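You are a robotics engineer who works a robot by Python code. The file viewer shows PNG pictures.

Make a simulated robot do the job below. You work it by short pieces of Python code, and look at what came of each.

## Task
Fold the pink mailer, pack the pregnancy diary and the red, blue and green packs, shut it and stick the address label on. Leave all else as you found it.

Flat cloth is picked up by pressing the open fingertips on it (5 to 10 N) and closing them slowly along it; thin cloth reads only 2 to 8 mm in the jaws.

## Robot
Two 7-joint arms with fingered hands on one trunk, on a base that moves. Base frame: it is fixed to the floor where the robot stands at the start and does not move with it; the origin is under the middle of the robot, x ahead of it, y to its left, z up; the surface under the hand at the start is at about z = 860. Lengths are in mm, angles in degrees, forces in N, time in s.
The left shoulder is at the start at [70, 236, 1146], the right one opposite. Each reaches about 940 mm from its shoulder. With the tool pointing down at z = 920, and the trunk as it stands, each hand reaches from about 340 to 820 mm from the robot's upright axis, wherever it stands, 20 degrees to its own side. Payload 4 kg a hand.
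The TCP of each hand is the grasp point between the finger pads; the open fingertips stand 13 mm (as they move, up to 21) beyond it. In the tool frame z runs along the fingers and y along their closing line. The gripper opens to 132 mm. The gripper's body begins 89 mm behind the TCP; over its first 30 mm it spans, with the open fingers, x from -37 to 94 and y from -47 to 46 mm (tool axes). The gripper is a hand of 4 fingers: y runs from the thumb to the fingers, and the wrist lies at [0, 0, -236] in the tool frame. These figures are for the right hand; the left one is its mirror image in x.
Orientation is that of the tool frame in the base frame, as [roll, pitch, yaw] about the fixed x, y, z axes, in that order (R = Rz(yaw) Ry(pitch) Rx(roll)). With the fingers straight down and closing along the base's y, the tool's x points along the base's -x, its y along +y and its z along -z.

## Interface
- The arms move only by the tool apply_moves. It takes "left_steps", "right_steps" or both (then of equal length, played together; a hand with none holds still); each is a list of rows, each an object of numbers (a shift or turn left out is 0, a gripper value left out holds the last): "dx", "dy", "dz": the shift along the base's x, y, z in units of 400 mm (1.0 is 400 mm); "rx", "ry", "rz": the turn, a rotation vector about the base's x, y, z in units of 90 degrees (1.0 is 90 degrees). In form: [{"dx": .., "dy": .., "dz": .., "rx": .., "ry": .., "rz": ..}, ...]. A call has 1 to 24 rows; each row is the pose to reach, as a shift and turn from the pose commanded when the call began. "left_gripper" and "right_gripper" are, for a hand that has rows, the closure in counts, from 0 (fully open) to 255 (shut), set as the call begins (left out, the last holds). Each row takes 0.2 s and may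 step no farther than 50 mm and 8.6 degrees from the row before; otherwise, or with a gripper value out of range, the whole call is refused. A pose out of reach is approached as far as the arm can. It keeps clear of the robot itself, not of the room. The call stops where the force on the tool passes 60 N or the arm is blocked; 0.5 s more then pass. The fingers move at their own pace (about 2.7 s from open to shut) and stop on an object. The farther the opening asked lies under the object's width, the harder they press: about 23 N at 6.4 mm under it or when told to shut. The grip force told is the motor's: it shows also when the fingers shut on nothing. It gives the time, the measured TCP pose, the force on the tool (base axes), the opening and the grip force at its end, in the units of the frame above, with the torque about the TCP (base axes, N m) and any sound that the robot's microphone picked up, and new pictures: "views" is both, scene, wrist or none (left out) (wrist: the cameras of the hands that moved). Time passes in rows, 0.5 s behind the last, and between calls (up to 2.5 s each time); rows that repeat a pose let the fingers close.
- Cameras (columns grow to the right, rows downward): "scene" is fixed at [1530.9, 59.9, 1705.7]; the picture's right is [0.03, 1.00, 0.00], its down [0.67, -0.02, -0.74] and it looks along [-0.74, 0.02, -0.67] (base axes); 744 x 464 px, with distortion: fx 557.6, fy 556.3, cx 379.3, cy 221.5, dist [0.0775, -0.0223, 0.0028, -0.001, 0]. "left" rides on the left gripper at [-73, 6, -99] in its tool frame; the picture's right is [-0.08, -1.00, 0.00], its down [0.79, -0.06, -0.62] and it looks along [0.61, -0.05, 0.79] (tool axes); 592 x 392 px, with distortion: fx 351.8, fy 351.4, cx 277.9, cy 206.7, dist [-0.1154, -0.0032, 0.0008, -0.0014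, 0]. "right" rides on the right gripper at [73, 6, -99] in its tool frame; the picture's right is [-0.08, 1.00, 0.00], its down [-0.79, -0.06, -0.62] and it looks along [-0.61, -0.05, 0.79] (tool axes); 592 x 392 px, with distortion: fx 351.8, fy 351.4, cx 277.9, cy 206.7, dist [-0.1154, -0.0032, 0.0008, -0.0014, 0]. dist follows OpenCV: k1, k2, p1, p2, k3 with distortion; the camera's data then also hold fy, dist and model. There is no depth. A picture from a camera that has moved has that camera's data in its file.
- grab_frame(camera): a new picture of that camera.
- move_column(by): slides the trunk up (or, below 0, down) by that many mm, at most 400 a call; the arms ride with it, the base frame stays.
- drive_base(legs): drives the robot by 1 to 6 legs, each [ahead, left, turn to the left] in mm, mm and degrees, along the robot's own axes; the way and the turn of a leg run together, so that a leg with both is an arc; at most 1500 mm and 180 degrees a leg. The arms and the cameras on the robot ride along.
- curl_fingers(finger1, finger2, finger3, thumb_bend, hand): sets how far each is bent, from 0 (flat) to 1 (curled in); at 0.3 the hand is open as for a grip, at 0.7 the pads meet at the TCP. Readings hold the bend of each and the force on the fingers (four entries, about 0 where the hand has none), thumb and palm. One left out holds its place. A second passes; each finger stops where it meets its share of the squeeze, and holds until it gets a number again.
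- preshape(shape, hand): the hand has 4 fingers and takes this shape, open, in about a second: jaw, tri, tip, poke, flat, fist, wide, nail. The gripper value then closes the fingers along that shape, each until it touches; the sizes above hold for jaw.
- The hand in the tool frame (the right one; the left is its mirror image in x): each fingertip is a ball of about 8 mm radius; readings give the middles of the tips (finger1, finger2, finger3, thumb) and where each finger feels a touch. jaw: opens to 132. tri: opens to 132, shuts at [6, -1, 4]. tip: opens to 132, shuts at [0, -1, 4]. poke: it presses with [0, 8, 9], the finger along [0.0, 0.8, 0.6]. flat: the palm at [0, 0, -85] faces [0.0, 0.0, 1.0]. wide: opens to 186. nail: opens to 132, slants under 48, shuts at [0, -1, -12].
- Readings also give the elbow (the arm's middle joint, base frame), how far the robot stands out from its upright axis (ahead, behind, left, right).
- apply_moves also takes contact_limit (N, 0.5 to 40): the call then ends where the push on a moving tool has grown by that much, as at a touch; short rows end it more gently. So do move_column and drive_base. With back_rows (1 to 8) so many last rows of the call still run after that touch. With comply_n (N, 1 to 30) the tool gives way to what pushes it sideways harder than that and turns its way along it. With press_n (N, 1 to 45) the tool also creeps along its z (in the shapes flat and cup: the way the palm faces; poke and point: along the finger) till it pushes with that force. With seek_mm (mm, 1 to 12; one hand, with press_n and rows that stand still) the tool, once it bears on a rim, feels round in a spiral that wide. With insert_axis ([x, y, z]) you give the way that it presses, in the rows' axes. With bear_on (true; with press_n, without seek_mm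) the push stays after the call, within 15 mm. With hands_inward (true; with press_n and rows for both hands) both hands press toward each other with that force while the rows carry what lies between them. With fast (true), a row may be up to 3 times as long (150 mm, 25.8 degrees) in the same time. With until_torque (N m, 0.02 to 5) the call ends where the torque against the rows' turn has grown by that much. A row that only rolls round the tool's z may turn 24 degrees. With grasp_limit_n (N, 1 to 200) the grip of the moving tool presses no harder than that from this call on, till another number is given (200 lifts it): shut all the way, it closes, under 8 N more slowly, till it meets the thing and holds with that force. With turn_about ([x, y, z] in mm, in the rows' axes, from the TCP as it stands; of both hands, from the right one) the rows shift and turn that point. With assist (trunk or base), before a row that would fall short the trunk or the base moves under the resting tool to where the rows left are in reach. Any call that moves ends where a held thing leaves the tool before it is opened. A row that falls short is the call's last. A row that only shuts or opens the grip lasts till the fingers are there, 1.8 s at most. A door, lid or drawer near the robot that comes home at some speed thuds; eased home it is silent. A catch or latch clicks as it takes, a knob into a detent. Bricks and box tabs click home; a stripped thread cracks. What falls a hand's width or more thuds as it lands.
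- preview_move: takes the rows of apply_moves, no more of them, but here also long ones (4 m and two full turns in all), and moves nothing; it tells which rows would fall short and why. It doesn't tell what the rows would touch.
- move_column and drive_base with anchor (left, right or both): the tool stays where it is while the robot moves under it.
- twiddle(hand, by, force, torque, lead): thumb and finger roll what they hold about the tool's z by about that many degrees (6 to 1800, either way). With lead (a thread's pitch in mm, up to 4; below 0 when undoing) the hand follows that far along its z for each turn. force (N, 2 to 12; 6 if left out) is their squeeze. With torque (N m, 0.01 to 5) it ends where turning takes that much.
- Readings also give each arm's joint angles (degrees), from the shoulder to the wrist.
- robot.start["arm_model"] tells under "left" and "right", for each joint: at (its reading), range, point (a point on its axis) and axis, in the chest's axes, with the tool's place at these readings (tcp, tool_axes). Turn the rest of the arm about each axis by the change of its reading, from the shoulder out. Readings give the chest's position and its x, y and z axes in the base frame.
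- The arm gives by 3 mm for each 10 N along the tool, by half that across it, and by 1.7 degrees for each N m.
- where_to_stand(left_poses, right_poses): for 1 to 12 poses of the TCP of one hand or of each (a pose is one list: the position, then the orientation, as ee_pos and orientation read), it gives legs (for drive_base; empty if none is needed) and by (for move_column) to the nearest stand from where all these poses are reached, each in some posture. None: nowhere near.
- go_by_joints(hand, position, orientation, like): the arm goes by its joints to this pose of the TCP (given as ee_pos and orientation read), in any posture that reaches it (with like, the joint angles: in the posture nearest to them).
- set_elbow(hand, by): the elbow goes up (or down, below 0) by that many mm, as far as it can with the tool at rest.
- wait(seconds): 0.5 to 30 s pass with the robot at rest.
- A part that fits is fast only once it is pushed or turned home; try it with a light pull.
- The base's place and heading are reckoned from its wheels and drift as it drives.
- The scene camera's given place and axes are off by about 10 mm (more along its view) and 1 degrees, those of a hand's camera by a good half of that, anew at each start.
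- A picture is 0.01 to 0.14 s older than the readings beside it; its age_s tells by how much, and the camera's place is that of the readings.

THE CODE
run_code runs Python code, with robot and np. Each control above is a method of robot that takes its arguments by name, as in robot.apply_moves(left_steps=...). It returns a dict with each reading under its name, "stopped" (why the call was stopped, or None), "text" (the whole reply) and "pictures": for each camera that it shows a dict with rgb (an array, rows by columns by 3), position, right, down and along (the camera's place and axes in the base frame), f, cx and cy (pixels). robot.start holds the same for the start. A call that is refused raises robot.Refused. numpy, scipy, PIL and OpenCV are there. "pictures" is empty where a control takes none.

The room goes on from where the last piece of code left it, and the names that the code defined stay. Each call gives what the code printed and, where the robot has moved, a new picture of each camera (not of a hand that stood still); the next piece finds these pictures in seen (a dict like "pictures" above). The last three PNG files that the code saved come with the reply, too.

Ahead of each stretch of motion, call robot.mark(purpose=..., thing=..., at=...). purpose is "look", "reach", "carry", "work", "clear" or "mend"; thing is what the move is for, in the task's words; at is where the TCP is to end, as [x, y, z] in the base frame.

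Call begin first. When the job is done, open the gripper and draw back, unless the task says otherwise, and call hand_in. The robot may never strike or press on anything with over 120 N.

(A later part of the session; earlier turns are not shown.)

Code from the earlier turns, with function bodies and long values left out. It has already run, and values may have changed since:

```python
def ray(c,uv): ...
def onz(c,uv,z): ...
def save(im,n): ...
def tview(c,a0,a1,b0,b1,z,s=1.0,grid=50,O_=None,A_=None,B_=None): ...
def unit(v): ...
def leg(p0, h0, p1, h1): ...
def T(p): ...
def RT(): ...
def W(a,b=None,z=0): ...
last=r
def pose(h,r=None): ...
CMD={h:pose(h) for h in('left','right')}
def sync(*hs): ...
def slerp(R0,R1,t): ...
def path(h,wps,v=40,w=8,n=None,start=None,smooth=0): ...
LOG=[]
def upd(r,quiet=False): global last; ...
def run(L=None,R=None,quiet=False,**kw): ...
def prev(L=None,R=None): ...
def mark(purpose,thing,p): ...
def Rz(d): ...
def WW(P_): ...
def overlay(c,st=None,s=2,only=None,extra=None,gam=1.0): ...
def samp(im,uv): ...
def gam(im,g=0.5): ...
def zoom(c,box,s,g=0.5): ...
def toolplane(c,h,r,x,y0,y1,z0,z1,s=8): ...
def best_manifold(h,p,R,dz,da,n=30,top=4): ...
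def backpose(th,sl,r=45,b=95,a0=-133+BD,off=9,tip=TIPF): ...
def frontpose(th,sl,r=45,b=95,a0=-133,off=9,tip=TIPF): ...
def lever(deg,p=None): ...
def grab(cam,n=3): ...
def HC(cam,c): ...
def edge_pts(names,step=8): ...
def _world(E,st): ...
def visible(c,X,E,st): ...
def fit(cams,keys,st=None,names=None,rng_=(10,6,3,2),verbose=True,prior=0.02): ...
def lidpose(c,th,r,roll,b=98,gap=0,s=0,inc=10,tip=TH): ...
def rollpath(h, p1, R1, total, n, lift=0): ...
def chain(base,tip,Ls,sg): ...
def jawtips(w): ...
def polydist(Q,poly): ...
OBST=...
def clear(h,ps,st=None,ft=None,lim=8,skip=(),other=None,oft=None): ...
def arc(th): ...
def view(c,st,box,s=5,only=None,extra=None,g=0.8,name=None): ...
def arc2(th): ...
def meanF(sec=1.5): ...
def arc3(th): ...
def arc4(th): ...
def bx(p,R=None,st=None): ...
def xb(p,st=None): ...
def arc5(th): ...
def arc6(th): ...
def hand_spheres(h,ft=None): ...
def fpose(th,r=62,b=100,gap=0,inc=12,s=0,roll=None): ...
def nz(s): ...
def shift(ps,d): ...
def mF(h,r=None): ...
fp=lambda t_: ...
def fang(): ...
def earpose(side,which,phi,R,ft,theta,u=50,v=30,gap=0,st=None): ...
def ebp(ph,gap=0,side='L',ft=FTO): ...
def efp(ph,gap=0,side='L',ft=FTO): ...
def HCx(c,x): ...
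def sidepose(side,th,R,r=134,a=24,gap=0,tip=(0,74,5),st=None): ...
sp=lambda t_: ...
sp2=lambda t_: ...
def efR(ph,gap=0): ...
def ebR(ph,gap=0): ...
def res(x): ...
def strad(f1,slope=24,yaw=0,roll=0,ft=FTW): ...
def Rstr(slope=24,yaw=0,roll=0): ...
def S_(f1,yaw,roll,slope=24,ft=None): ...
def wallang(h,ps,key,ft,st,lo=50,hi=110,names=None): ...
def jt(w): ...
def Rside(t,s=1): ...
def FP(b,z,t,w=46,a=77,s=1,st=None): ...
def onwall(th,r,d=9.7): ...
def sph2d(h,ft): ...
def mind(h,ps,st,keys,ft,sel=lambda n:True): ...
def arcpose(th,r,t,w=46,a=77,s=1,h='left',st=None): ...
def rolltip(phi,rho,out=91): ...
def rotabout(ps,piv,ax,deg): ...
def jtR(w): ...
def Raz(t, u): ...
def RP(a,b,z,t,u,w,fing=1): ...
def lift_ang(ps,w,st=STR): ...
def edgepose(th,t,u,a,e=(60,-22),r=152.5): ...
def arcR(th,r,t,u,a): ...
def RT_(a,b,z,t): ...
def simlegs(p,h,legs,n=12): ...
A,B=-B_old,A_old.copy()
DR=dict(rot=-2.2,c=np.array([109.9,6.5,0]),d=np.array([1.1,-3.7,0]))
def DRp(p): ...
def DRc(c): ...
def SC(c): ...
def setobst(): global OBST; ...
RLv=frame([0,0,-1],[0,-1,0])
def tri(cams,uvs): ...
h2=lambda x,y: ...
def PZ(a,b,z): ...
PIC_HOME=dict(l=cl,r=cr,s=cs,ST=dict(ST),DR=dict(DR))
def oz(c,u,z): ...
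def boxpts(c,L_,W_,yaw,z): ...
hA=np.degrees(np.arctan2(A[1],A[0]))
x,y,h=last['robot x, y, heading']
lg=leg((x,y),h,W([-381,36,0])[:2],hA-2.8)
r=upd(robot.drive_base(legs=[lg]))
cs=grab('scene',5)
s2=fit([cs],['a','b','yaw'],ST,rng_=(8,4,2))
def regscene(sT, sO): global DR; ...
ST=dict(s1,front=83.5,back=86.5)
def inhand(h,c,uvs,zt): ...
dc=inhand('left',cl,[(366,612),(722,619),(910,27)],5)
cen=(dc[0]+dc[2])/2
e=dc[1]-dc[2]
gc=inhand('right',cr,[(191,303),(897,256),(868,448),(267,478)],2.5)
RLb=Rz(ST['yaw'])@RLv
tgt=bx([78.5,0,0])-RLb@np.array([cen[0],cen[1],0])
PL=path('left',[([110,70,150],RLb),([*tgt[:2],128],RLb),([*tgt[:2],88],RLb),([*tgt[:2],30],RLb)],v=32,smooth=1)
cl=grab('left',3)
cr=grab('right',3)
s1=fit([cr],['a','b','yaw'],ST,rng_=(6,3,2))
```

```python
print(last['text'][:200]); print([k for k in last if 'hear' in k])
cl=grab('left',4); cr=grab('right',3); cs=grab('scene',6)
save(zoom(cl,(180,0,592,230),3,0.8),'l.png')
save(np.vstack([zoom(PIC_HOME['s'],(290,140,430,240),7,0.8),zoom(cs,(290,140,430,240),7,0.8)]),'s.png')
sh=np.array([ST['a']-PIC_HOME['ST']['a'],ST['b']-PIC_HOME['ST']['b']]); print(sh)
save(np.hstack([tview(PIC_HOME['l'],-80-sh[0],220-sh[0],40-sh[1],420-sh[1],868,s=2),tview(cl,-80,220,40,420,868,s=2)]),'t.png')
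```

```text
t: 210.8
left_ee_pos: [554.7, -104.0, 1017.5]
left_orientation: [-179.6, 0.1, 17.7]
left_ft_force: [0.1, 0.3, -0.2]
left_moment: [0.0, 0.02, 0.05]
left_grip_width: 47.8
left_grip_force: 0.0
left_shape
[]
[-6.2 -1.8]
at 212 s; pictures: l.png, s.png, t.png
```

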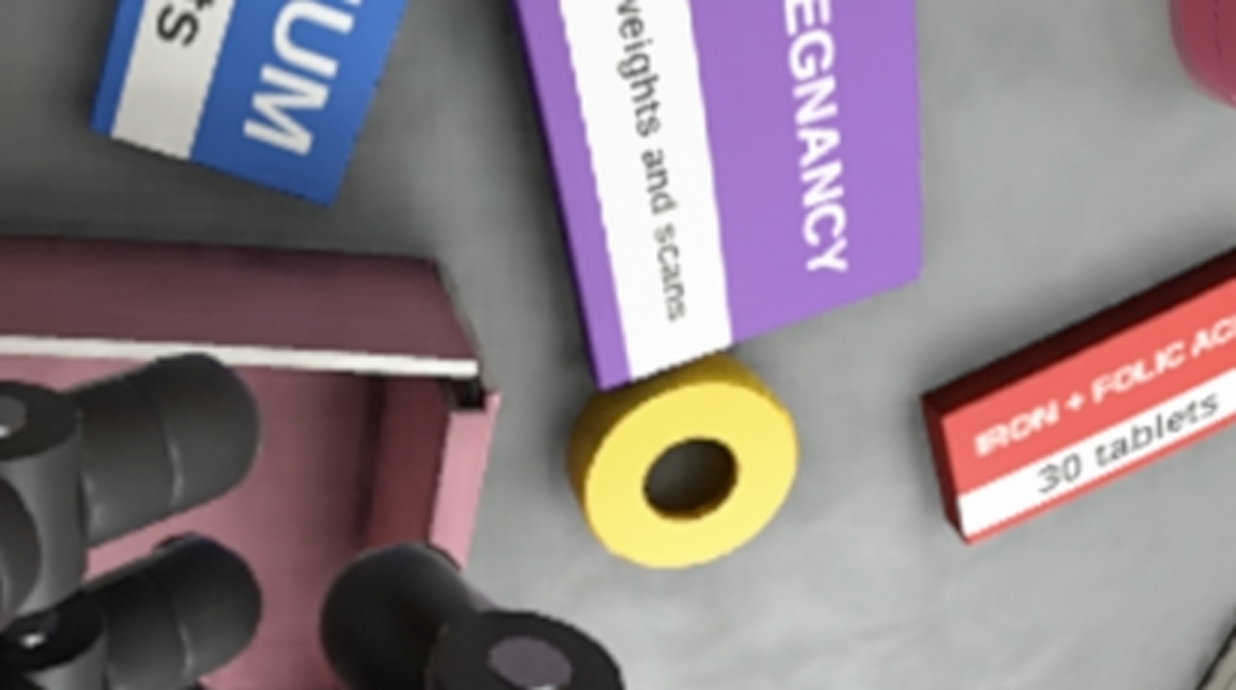

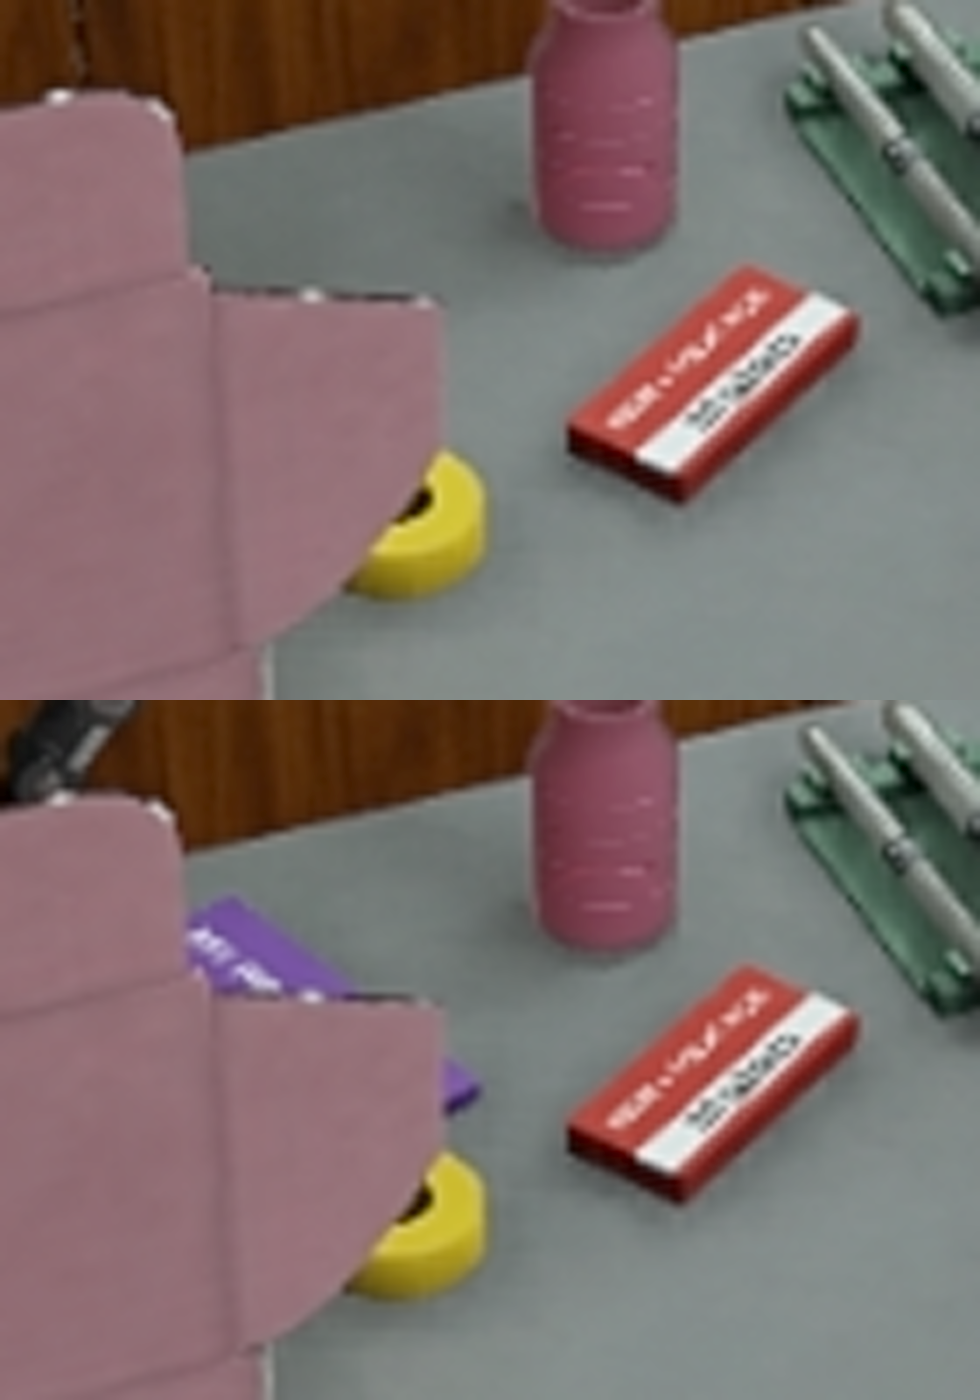

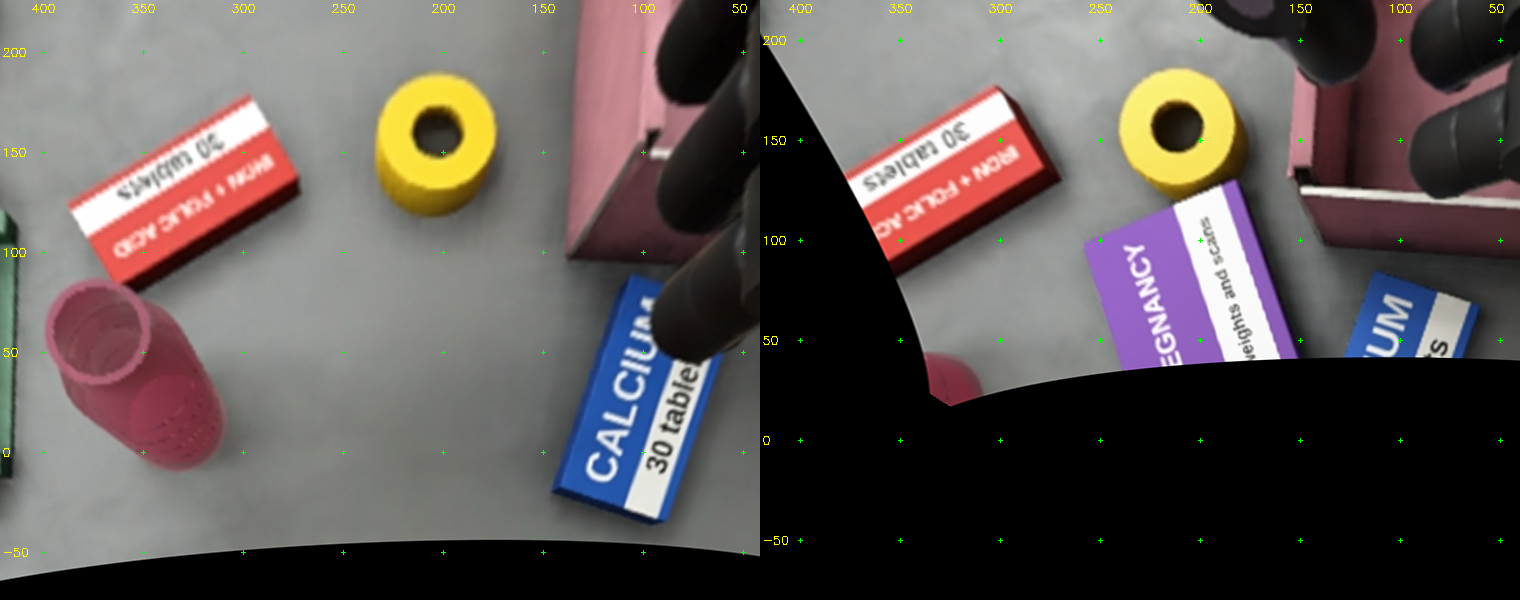

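```python
h3=lambda x,y:(180+(x-1)/3,(y-1)/3)
far=[T(onz(cl,h3(*u),868.5)[0]) for u in[(600,391),(920,278)]]; e0=[T(onz(cl,h3(*u),868.5)[0]) for u in[(517,0),(916,0)]]
print(np.round(far,1),np.round(e0,1))
u_=unit((far[0]-e0[0])/np.linalg.norm(far[0]-e0[0])+(far[1]-e0[1])/np.linalg.norm(far[1]-e0[1])); yawD=np.degrees(np.arctan2(u_[1],u_[0])); n_=np.array([-u_[1],u_[0],0])
cD=(far[0]+far[1])/2-64*u_; print(cD,yawD)
RLd=Rz(yawD)@RLv; g=cD+19*n_-6*u_
sync('left')
PL=path('left',[([*g[:2]+[8,-20],150],slerp(CMD['left'][1],RLd,0.8)),([*g[:2],105],RLd)],n=11,smooth=1)
for a_ in PL[-3:]+[([*g[:2],z],RLd) for z in (80,50,15)]: print(np.round(a_[0]),clear('left',a_,ST,jt(132),lim=10,other=pose('right'),oft=jtR(116)))
mark('mend','pregnancy diary',[*g[:2],14])
run(L=PL,left_gripper=0)
cl=grab('left',4)
print(last['left_fingertips'])
tp=np.array([g+RLd@np.array(t_)*[1,1,0]+[0,0,0] for t_ in jt(132)]); tp[:,2]=9
save(overlay(cl,ST,extra=np.vstack([boxpts(cD,128,84,yawD,8.5),tp]),gam=0.8),'l.png')
save(tview(cl,-60,200,40,330,868,s=3),'t.png')
```

```text
[[130.7 182.    8.5]
 [ 98.2 258.5   8.5]] [[ 41.  151.1   8.5]
 [ 34.8 239.1   8.5]]
[ 53.6 200.5   8.5] 17.987254177385545
[ 46. 206. 130.] 
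[ 44. 211. 117.] 
[ 42. 217. 105.] bottle/thumb.tip:5.4 bottle/thumb:5.6
[ 42. 217.  80.] bottle/thumb:5.2 bottle/thumb.tip:5.4
[ 42. 217.  50.] bottle/thumb:5.2 bottle/thumb.tip:5.4
[ 42. 217.  15.] blue/f1.tip:-8.6 blue/f2.tip:-8.3 blue/f1:-7.6 blue/f2:-7.0 table/f1.tip:-0.1 table/f2.tip:-0.1 table/f3.tip:-0.1 table/thumb.tip:0.0 blue/f3.tip:0.2 blue/f3:0.6 bottle/thumb:5.2 bottle/thumb.tip:5.4 table/thumb:8.5 table/f1:8.9 table/f2:8.9 table/f3:8.9
t=215.0 stopped: None {'right_touch': [[20.4, 57.8, 5.4], [0.5, 58.1, 6.2], [-18.4, 58.7, 4.8], [0.1, -60.1, 3.5]], "left joints allow a turn about the tool's z of": [280.0, -60.0]}
  L p [ 42.2 216.4 104.4] z [0.0, -0.0, -1.0] y [0.31, -0.95, 0.01] F [-0.2  0.4 -0.2] w 131.4 g 0.0 ff [0.0, 0.0, 0.0, 0.0, 0.0, 0.0] q [114, 40, -120, 129, -68, 6, 106]
  R p [ -4.9 -57.6 169.9] z [-0.0, -0.0, -1.0] y [0.09, 1.0, -0.0] F [0.  1.5 0.9] w 114.8 g 11.9 ff [3.0, 3.8, 2.9, 0.0, 9.9, 0.0] q [121, 26, -110, 131, -68, 17, 105]
[[-22.9, 73.7, 5.4], [0.4, 73.7, 5.5], [22.6, 73.7, 5.5], [0.0, -76.0, 2.8]]
at 215 s; pictures: scene, left, l.png, t.png
```

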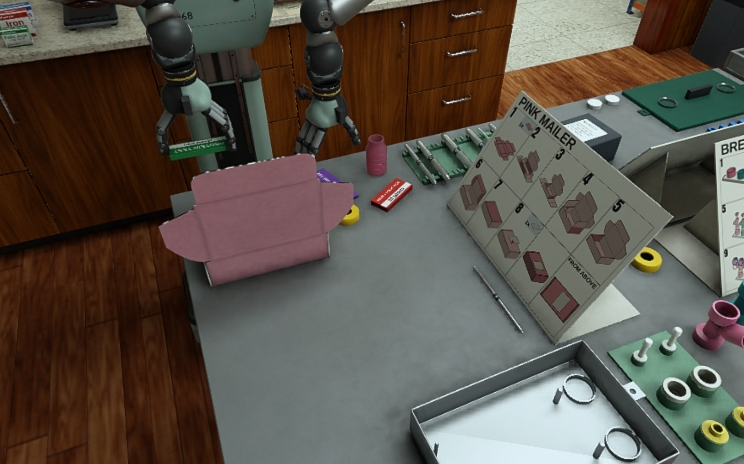

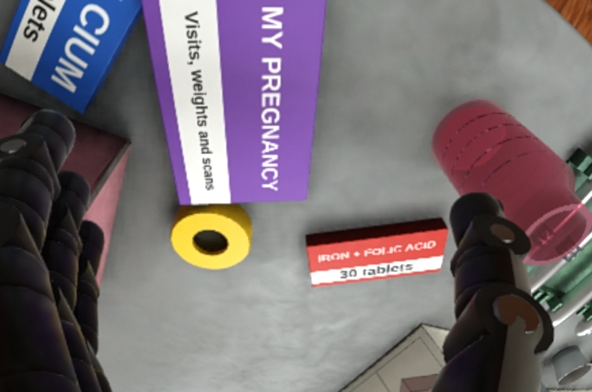

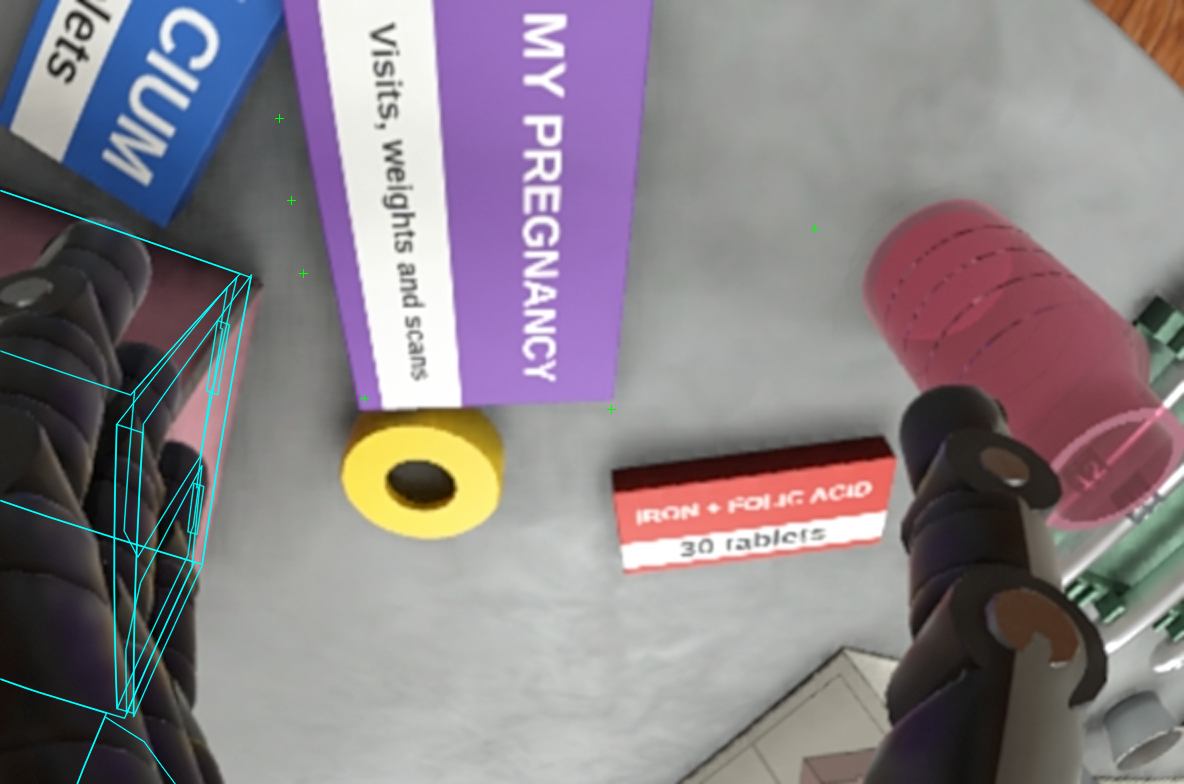

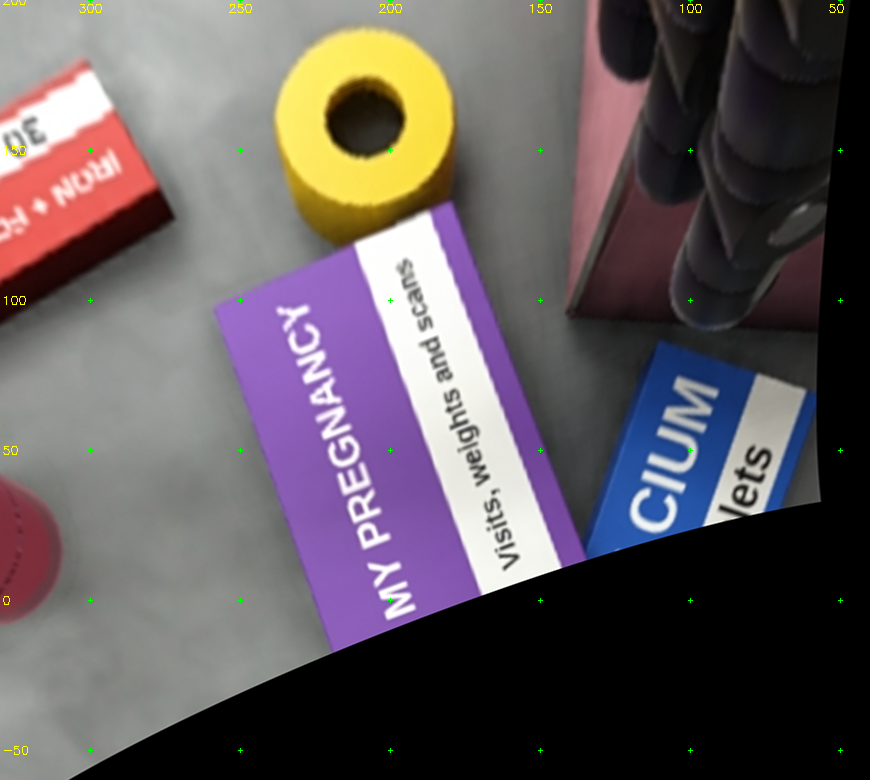

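```python
cl_prev=None
cr=grab('right',5)
save(zoom(cr,(440,0,592,130),6,0.6),'r.png')
save(zoom(cl,(90,0,340,230),4,0.6),'l.png')
# earlier left view (from the drop), rebuilt from its pose
import copy
rprev=[r for r in LOG if r['t']==210.8][0]
pL0,RL0_=pose('left',rprev); pL1,RL1_=pose('left')
cprev=dict(cl); Q=RL0_@RL1_.T
cprev['position']=WW(pL0+Q@(T(cl['position'])-pL1))
for k in('right','down','along'): cprev[k]=RT()@Q@RT().T@np.array(cl[k])
print('far right',tri([cl,cprev],[h2(360,409),h3(600,391)]).round(1),'far left',tri([cl,cprev],[h2(614,400),h3(920,278)]).round(1))
print('blue far-left corner',tri([cl,cprev],[h2(163,226),h3(331,207)]).round(1),'red',tri([cl,cprev],[h2(613,492),h3(942,415)]).round(1),tri([cl,cprev],[h2(624,572),h3(968,543)]).round(1))
```

```text
far right [127.8 180.7  14.7] far left [ 99.2 260.7   6.4]
blue far-left corner [ 82.8 113.4  15.2] red [133.6 275.2  13.2] [173.4 298.   13.9]
at 215 s; pictures: r.png, l.png
```

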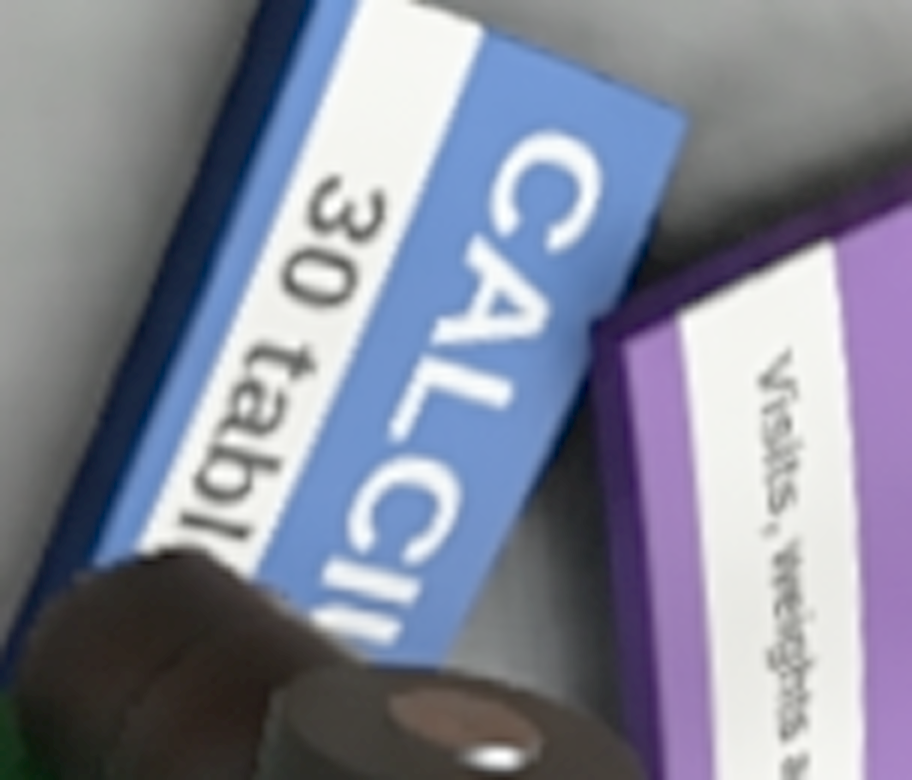

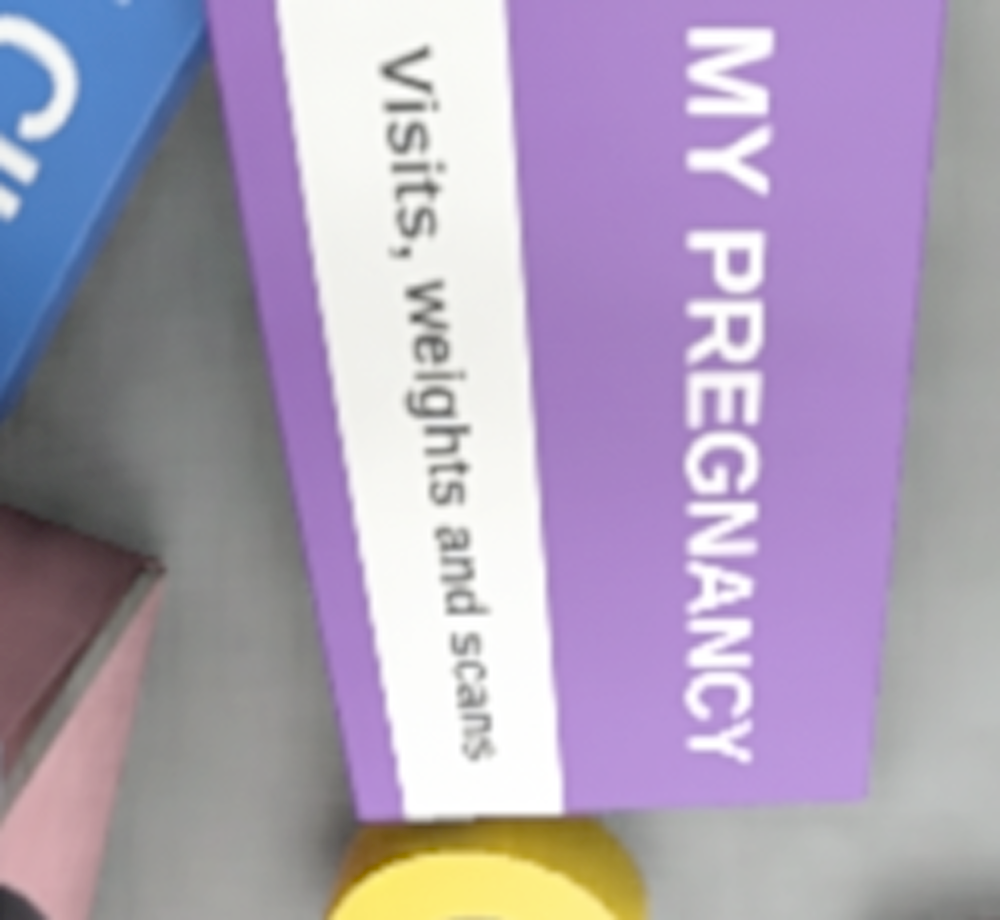

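```python
print('near corner',T(onz(cr,(440+622/6,348/6),881)[0]).round(1),T(onz(cr,(440+592/6,325/6),875)[0]).round(1))
yawD=20.1; RLd=Rz(yawD)@RLv; u_=RLd[:,0]; n_=-RLd[:,1]
g=np.array([50.1,218.6,0]); STL=dict(ST,a=ST['a']-1,b=ST['b']+2.5)
OBST.pop('blue'); OBST['bottle']=([-10,309,0],[48,372,107])
off=CMD['left'][0]-pose('left')[0]
PL=[(g+[0,0,z]+off,RLd) for z in (98,80,58,38,26)]
for a_ in PL: print(np.round(a_[0]),clear('left',a_,STL,jt(132),lim=10))
mark('mend','pregnancy diary',[*g[:2],14])
run(L=PL)
cl=grab('left',3); save(zoom(cl,(0,0,592,392),2,0.7),'l.png')
```

```text
near corner [  9.4 138.3  21. ] [  8.2 137.6  15. ]
[ 50. 219.  99.] 
[ 50. 219.  81.] outL/f3.tip:9.1 topL/f3.tip:9.3 front/f2.tip:9.6 efL/f2.tip:9.8 bottle/thumb:9.9
[ 50. 219.  59.] outL/f3.tip:9.1 outL/f3:9.7 bottle/thumb:9.9
[ 50. 219.  39.] outL/f3.tip:9.1 outL/f3:9.7 bottle/thumb:9.9
[ 50. 219.  27.] outL/f3.tip:9.1 outL/f3:9.7 bottle/thumb:9.9
t=216.3 stopped: None {'right_touch': [[21.3, 59.0, 5.1], [-0.2, 59.8, 5.6], [-18.9, 58.6, 4.6], [-0.4, -59.4, 2.9]], "left joints allow a turn about the tool's z of": [280.0, -70.0]}
  L p [ 48.8 219.8  26. ] z [0.0, -0.0, -1.0] y [0.34, -0.94, 0.0] F [ 0.5 -0.4  0.6] w 131.5 g 0.0 ff [0.1, 0.1, 0.0, 0.0, 0.0, 0.0] q [105, 38, -125, 122, -62, -4, 103]
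  R p [ -4.8 -57.7 169.8] z [-0.0, -0.0, -1.0] y [0.09, 1.0, -0.0] F [0.  0.1 0.8] w 114.8 g 11.8 ff [3.1, 3.8, 3.0, 0.0, 9.9, 0.0] q [121, 26, -110, 131, -68, 17, 105]
at 216 s; pictures: scene, left, l.png
```

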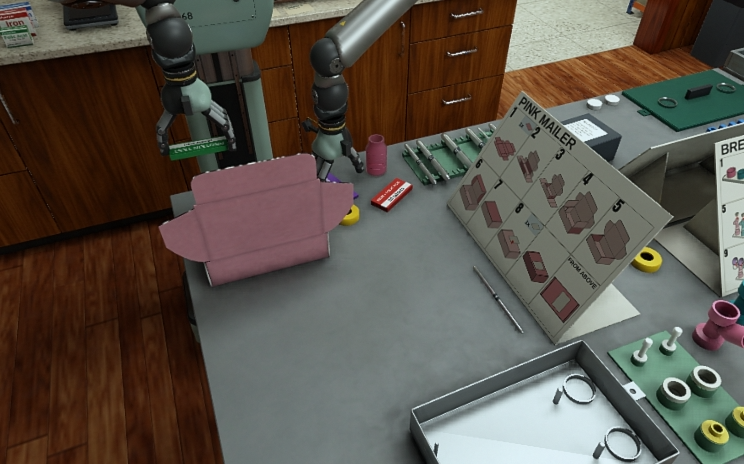

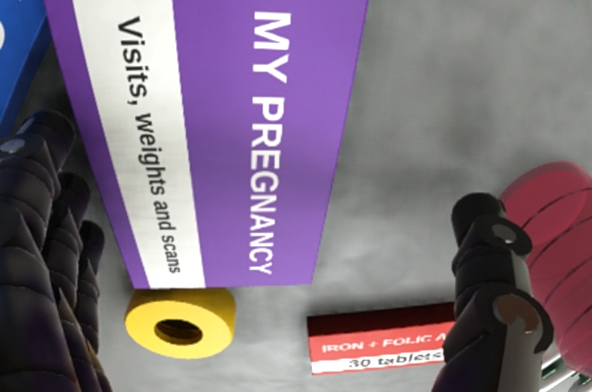

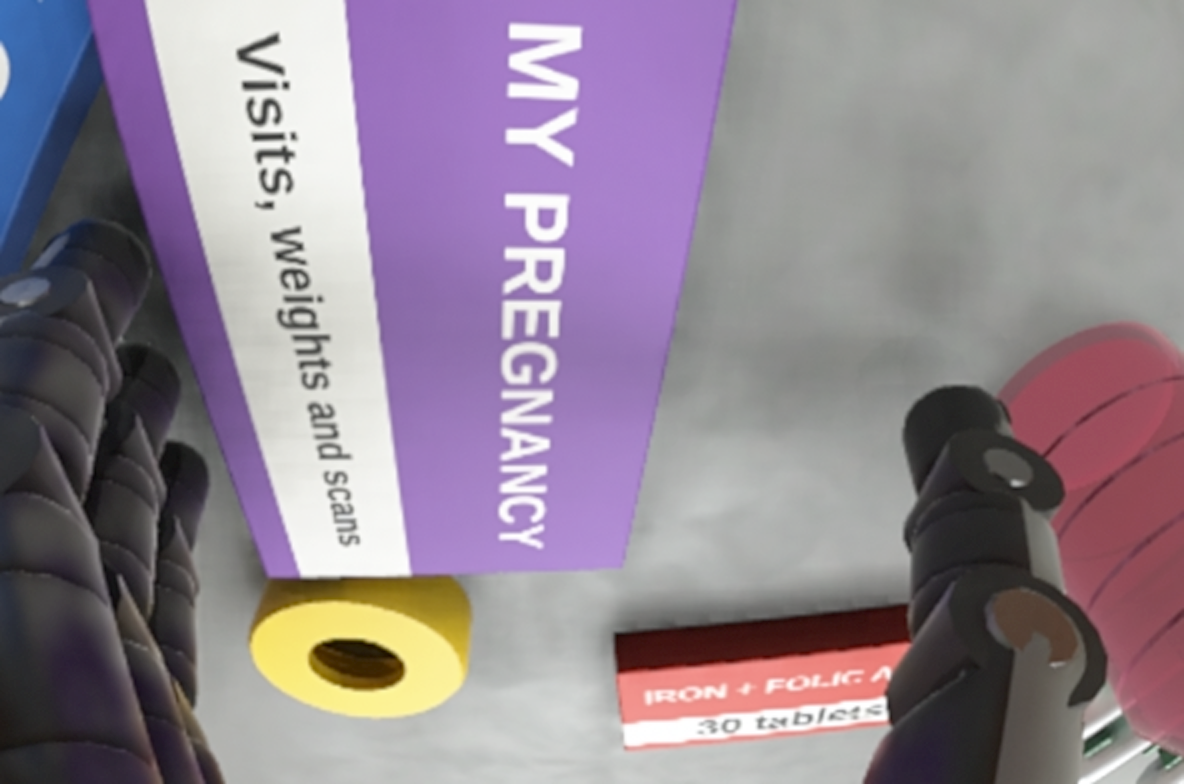

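```python
PL=[shift(CMD['left'],-u_*d+[0,0,-z]) for d,z in((0,3),(0.5,3.5),(1,4),(1.5,4.5),(2,7),(2,10),(2,12),(2,14))]
mark('mend','pregnancy diary',PL[-1][0])
run(L=PL,left_gripper=int(255*(1-102/132)),contact_limit=3)
cl=grab('left',3); save(zoom(cl,(0,0,592,392),2,0.7),'l.png')
print(last['left_fingertips'])
print(inhand('left',cl,[(300,570)],5).round(1))
```

```text
t=218.5 stopped: stopped in row 8 (left hand): the force on the tool changed by as much as was asked; the commanded pose now lies on the row's line, as far along as the tool got {'left_touch': [None, None, None, [0.5, -60.3, 14.5]], 'right_touch': [[21.3, 57.2, 5.1], [1.1, 58.4, 6.1], [-18.5, 58.2, 4.9], [-0.6, -59.8, 2.8]], "left joints allow a turn about the tool's z of": [280.0, -70.0], 'stopped in row 8 (left hand)': "the force on the tool changed by as much as was asked; the commanded pose now lies on the row's line, as far along as the tool got"}
  L p [ 47.5 216.3  14.1] z [0.0, -0.0, -1.0] y [0.34, -0.94, 0.01] F [-0.4 -0.   0.2] w 97.9 g 6.9 ff [0.1, 0.1, 0.1, 0.0, 1.1, 0.0] q [103, 37, -125, 122, -61, -5, 103]
  R p [ -4.9 -57.9 169.8] z [-0.0, -0.0, -1.0] y [0.09, 1.0, -0.0] F [0.1 0.1 0.1] w 114.8 g 11.9 ff [3.1, 3.8, 3.0, 0.0, 9.9, 0.0] q [121, 26, -110, 131, -68, 17, 105]
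[[-22.5, 56.2, 6.0], [-0.1, 55.6, 5.6], [23.5, 56.4, 5.4], [0.3, -55.0, 4.1]]
[[48.9 50.8  5. ]]
at 219 s; pictures: scene, left, l.png
```

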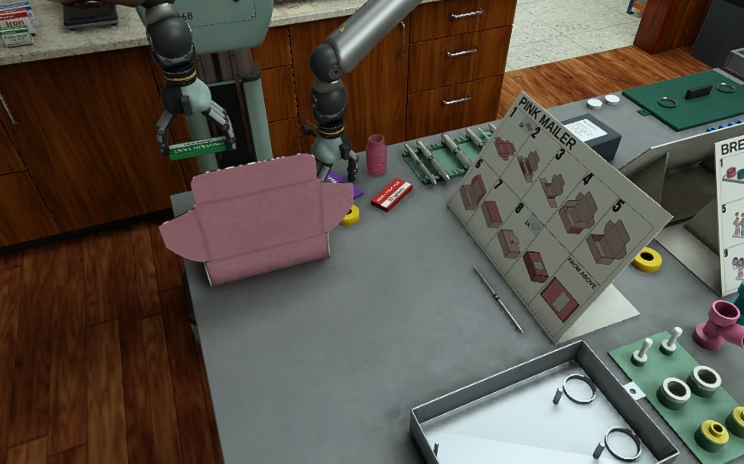

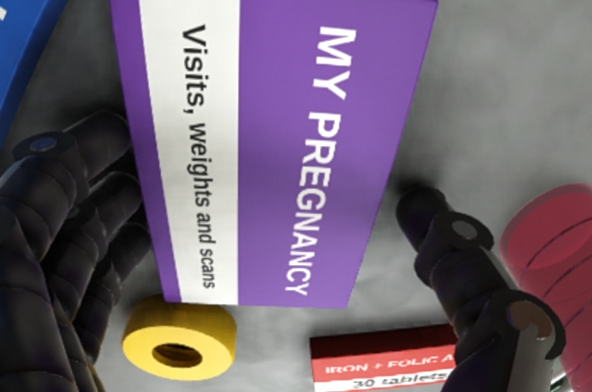

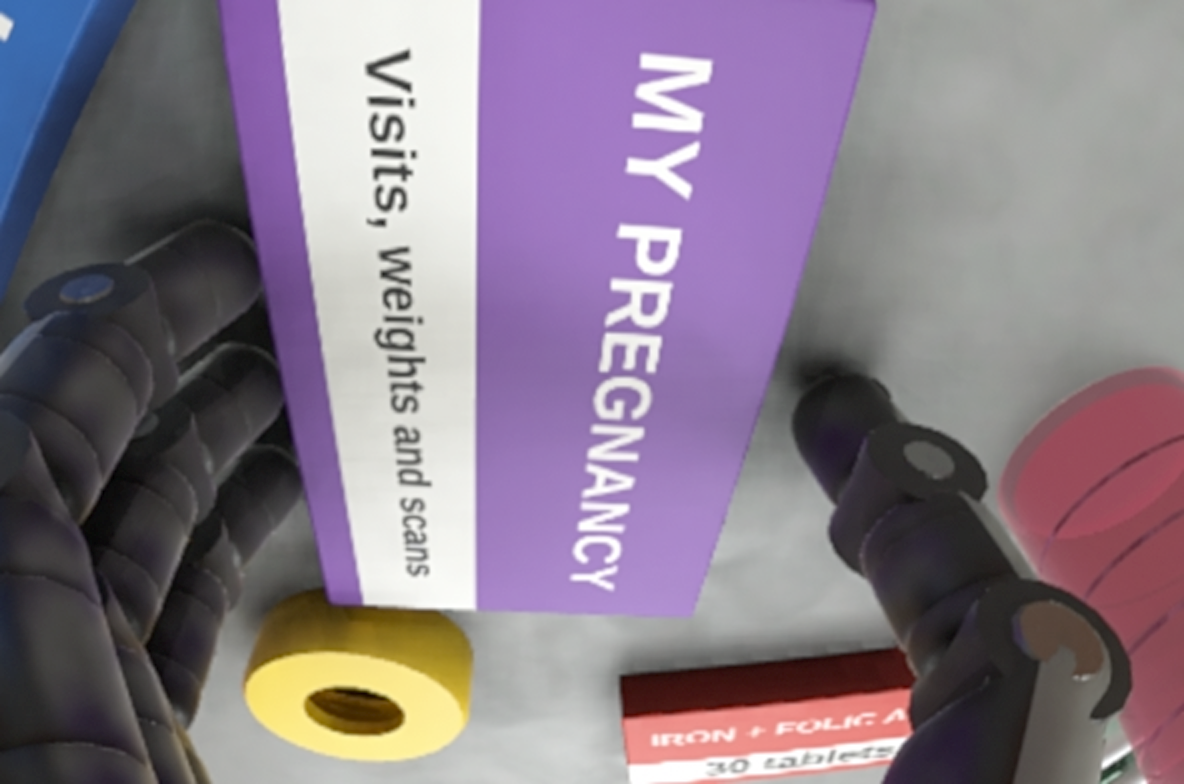

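```python
mark('mend','pregnancy diary: grip',CMD['left'][0])
run(L=[shift(CMD['left'],[0,0,-0.7])]*2,left_gripper=255,grasp_limit_n=15)
print(last['left_fingertips'])
cl=grab('left',3); save(zoom(cl,(0,0,592,392),2,0.7),'l.png')
```

```text
t=220.2 stopped: None {'left_touch': [[-23.8, 43.9, 9.7], [-0.4, 41.4, 6.0], [22.7, 43.1, 7.7], [0.2, -43.2, 5.1]], 'right_touch': [[20.8, 58.0, 5.2], [0.1, 58.6, 6.4], [-18.9, 58.7, 5.0], [-0.1, -59.8, 2.9]], "left joints allow a turn about the tool's z of": [280.0, -70.0]}
  L p [ 47.5 216.6  13.9] z [0.0, -0.0, -1.0] y [0.34, -0.94, 0.01] F [-0.8 -0.8  3. ] w 79.9 g 14.6 ff [3.2, 2.6, 3.0, 0.1, 6.4, 0.1] q [103, 38, -125, 122, -61, -5, 103]
  R p [ -5.2 -58.  169.8] z [-0.0, -0.0, -1.0] y [0.09, 1.0, -0.0] F [0.2 0.9 0.6] w 114.8 g 11.9 ff [3.2, 3.8, 3.0, 0.0, 10.0, 0.0] q [121, 26, -110, 131, -68, 17, 105]
[[-22.5, 47.5, 5.1], [0.3, 47.5, 4.6], [23.0, 46.6, 4.7], [0.1, -50.9, 4.3]]
at 220 s; pictures: scene, left, l.png
```

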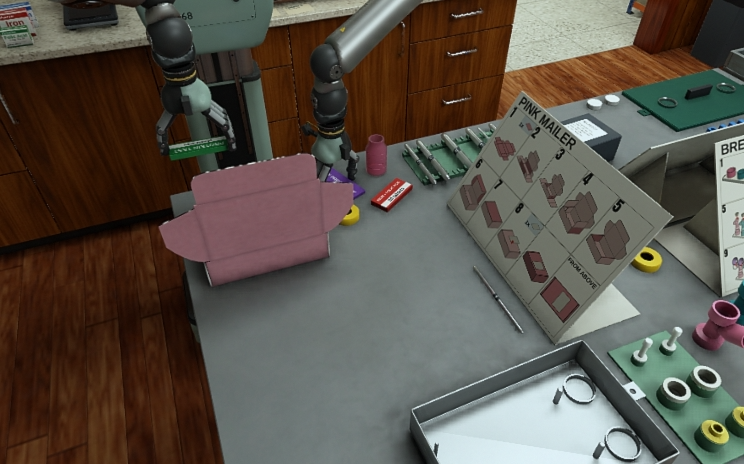

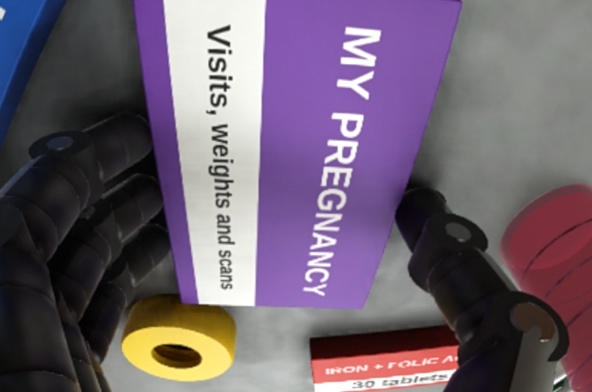

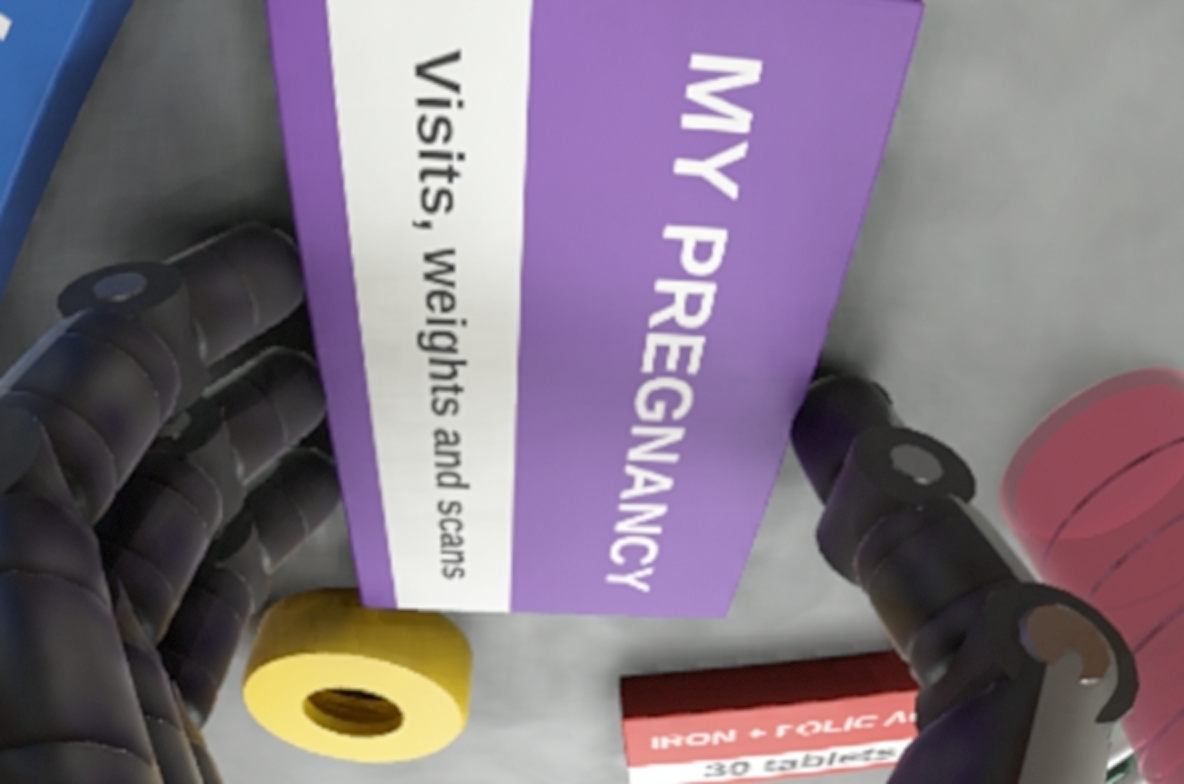

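```python
sync('left'); p,R=CMD['left']
def ease(h,wps,n,start=None):
    # densely sample, then pick n rows with a smooth speed profile
    D=path(h,wps,n=240,start=start,smooth=120); s=np.linspace(0,1,n+1)[1:]; s=s-np.sin(2*np.pi*s)/(2*np.pi)*0.85
    return [D[min(239,max(0,int(round(x*240))-1))] for x in s]
tgt=bx([78.5,0,0])-RLb@np.array([-6,-1.5,0])
PL=ease('left',[(p+[-4,0,30],R),(p+[-2,0,92],R),([95,130,110],slerp(R,RLb,0.6)),([*tgt[:2],106],RLb)],17)
for a_ in PL: print(np.round(a_[0]),clear('left',a_,STL,jt(82),lim=10,other=pose('right'),oft=jtR(116)))
mark('carry','pregnancy diary',[*tgt[:2],17])
run(L=PL)
print(last['left_fingertips'])
cl=grab('left',3); cr=grab('right',3)
s1=fit([cl],['a','b','yaw'],ST,rng_=(6,3,2))
save(overlay(cl,s1,gam=0.7),'l.png')
```

```text
[ 47. 217.  17.] table/thumb.tip:1.4 table/f1.tip:1.8 table/f2.tip:1.8 table/f3.tip:1.8 table/thumb:8.3 table/f1:9.6 table/f2:9.6 table/f3:9.6
[ 46. 217.  22.] table/thumb.tip:7.0 table/f1.tip:7.4 table/f2.tip:7.4 table/f3.tip:7.4
[ 45. 217.  32.] 
[ 44. 217.  47.] 
[ 44. 217.  68.] 
[ 46. 216.  95.] 
[ 57. 197. 107.] 
[ 74. 166. 108.] 
[ 93. 135. 110.] 
[112. 105. 109.] 
[130.  79. 108.] 
[146.  56. 108.] 
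[158.  38. 107.] 
[166.  25. 107.] 
[172.  17. 106.] 
[175.  13. 106.] 
[177.  10. 106.] 
t=224.7 stopped: None {'left_touch': [[-23.4, 40.9, 4.6], [-0.3, 41.0, 4.3], [22.6, 40.0, 4.8], [-0.2, -45.6, 5.5]], 'right_touch': [[21.0, 58.1, 4.6], [0.0, 59.7, 6.3], [-19.0, 59.8, 4.7], [0.5, -60.0, 3.1]], "left joints allow a turn about the tool's z of": [270.0, -100.0]}
  L p [176.4  11.  104.8] z [0.0, 0.01, -1.0] y [-0.05, -1.0, -0.01] F [-0.5  0.1 -1.8] w 77.6 g 14.9 ff [4.8, 4.4, 4.8, 0.0, 12.7, 0.0] q [107, 2, -117, 80, -67, 21, 79]
  R p [ -5.3 -57.9 169.7] z [-0.0, -0.0, -1.0] y [0.09, 1.0, -0.0] F [-0.   0.8 -0.2] w 114.8 g 11.8 ff [3.1, 3.8, 3.0, 0.0, 9.9, 0.1] q [121, 26, -110, 131, -67, 17, 106]
[[-22.7, 47.2, 5.7], [0.5, 46.2, 5.3], [22.8, 46.1, 4.9], [0.1, -50.9, 4.3]]
{'a': 90.7, 'b': 16.1, 'yaw': -4.0} n 58 med 0.12
at 225 s; pictures: scene, left, l.png
```

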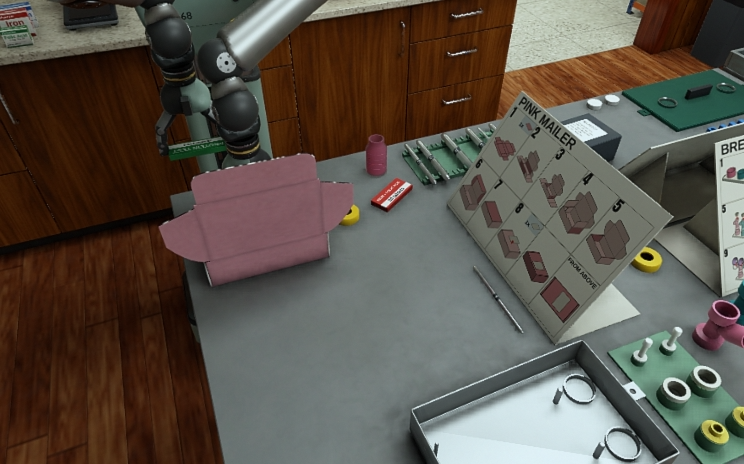

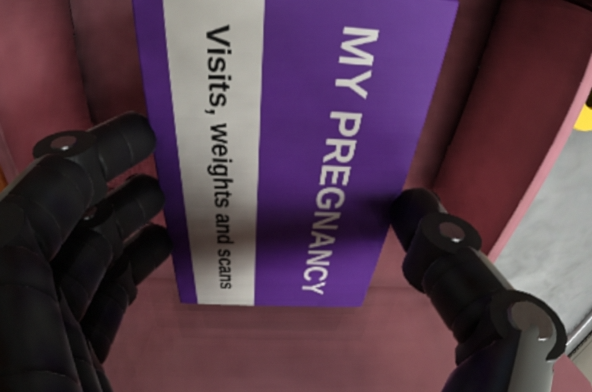

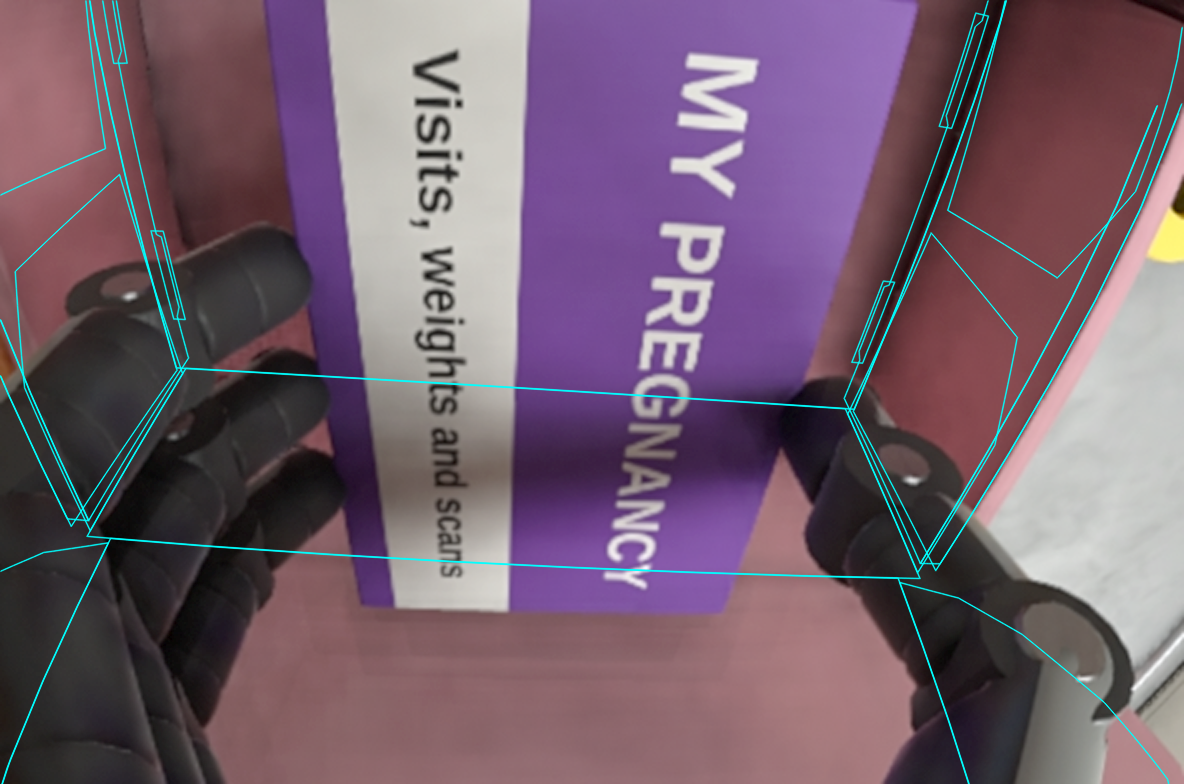

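```python
print([xb(oz(cl,u,3.6)).round(1).tolist() for u in[(148,60),(180,215),(1001,25),(893,290)]])
print([xb(oz(cl,u,77.5)).round(1).tolist() for u in[(1184,160),(1010,510),(1184,22)]])
dc=inhand('left',cl,[(360,604),(724,612),(919,3)],4.5); print(dc.round(1)); p,R=pose('left'); print(xb(p+dc@R.T).round(1))
s2=fit([cr],['a','b','yaw'],ST,rng_=(8,4,2)); s3=fit([grab('scene')],['a','b','yaw'],ST,rng_=(6,3,2))
```

```text
[[46.9, -106.5, 3.6], [91.9, -107.2, 3.6], [23.2, 120.3, 3.6], [105.5, 114.3, 3.6]]
[[33.2, 125.0, 77.5], [129.6, 127.5, 77.5], [5.6, 115.0, 77.5]]
[[ 60.   37.3   4.5]
 [ 57.9 -47.3   4.5]
 [-69.3 -47.9   4.5]]
[[144.1 -38.   99.9]
 [141.9  46.6 100.8]
 [ 14.7  47.  100.8]]
{'a': 90.1, 'b': 15.7, 'yaw': -2.8} n 141 med 0.27
{'a': 92.6, 'b': 15.9, 'yaw': -2.8} n 408 med 0.25
at 225 s; pictures: none, as the robot has not moved
```

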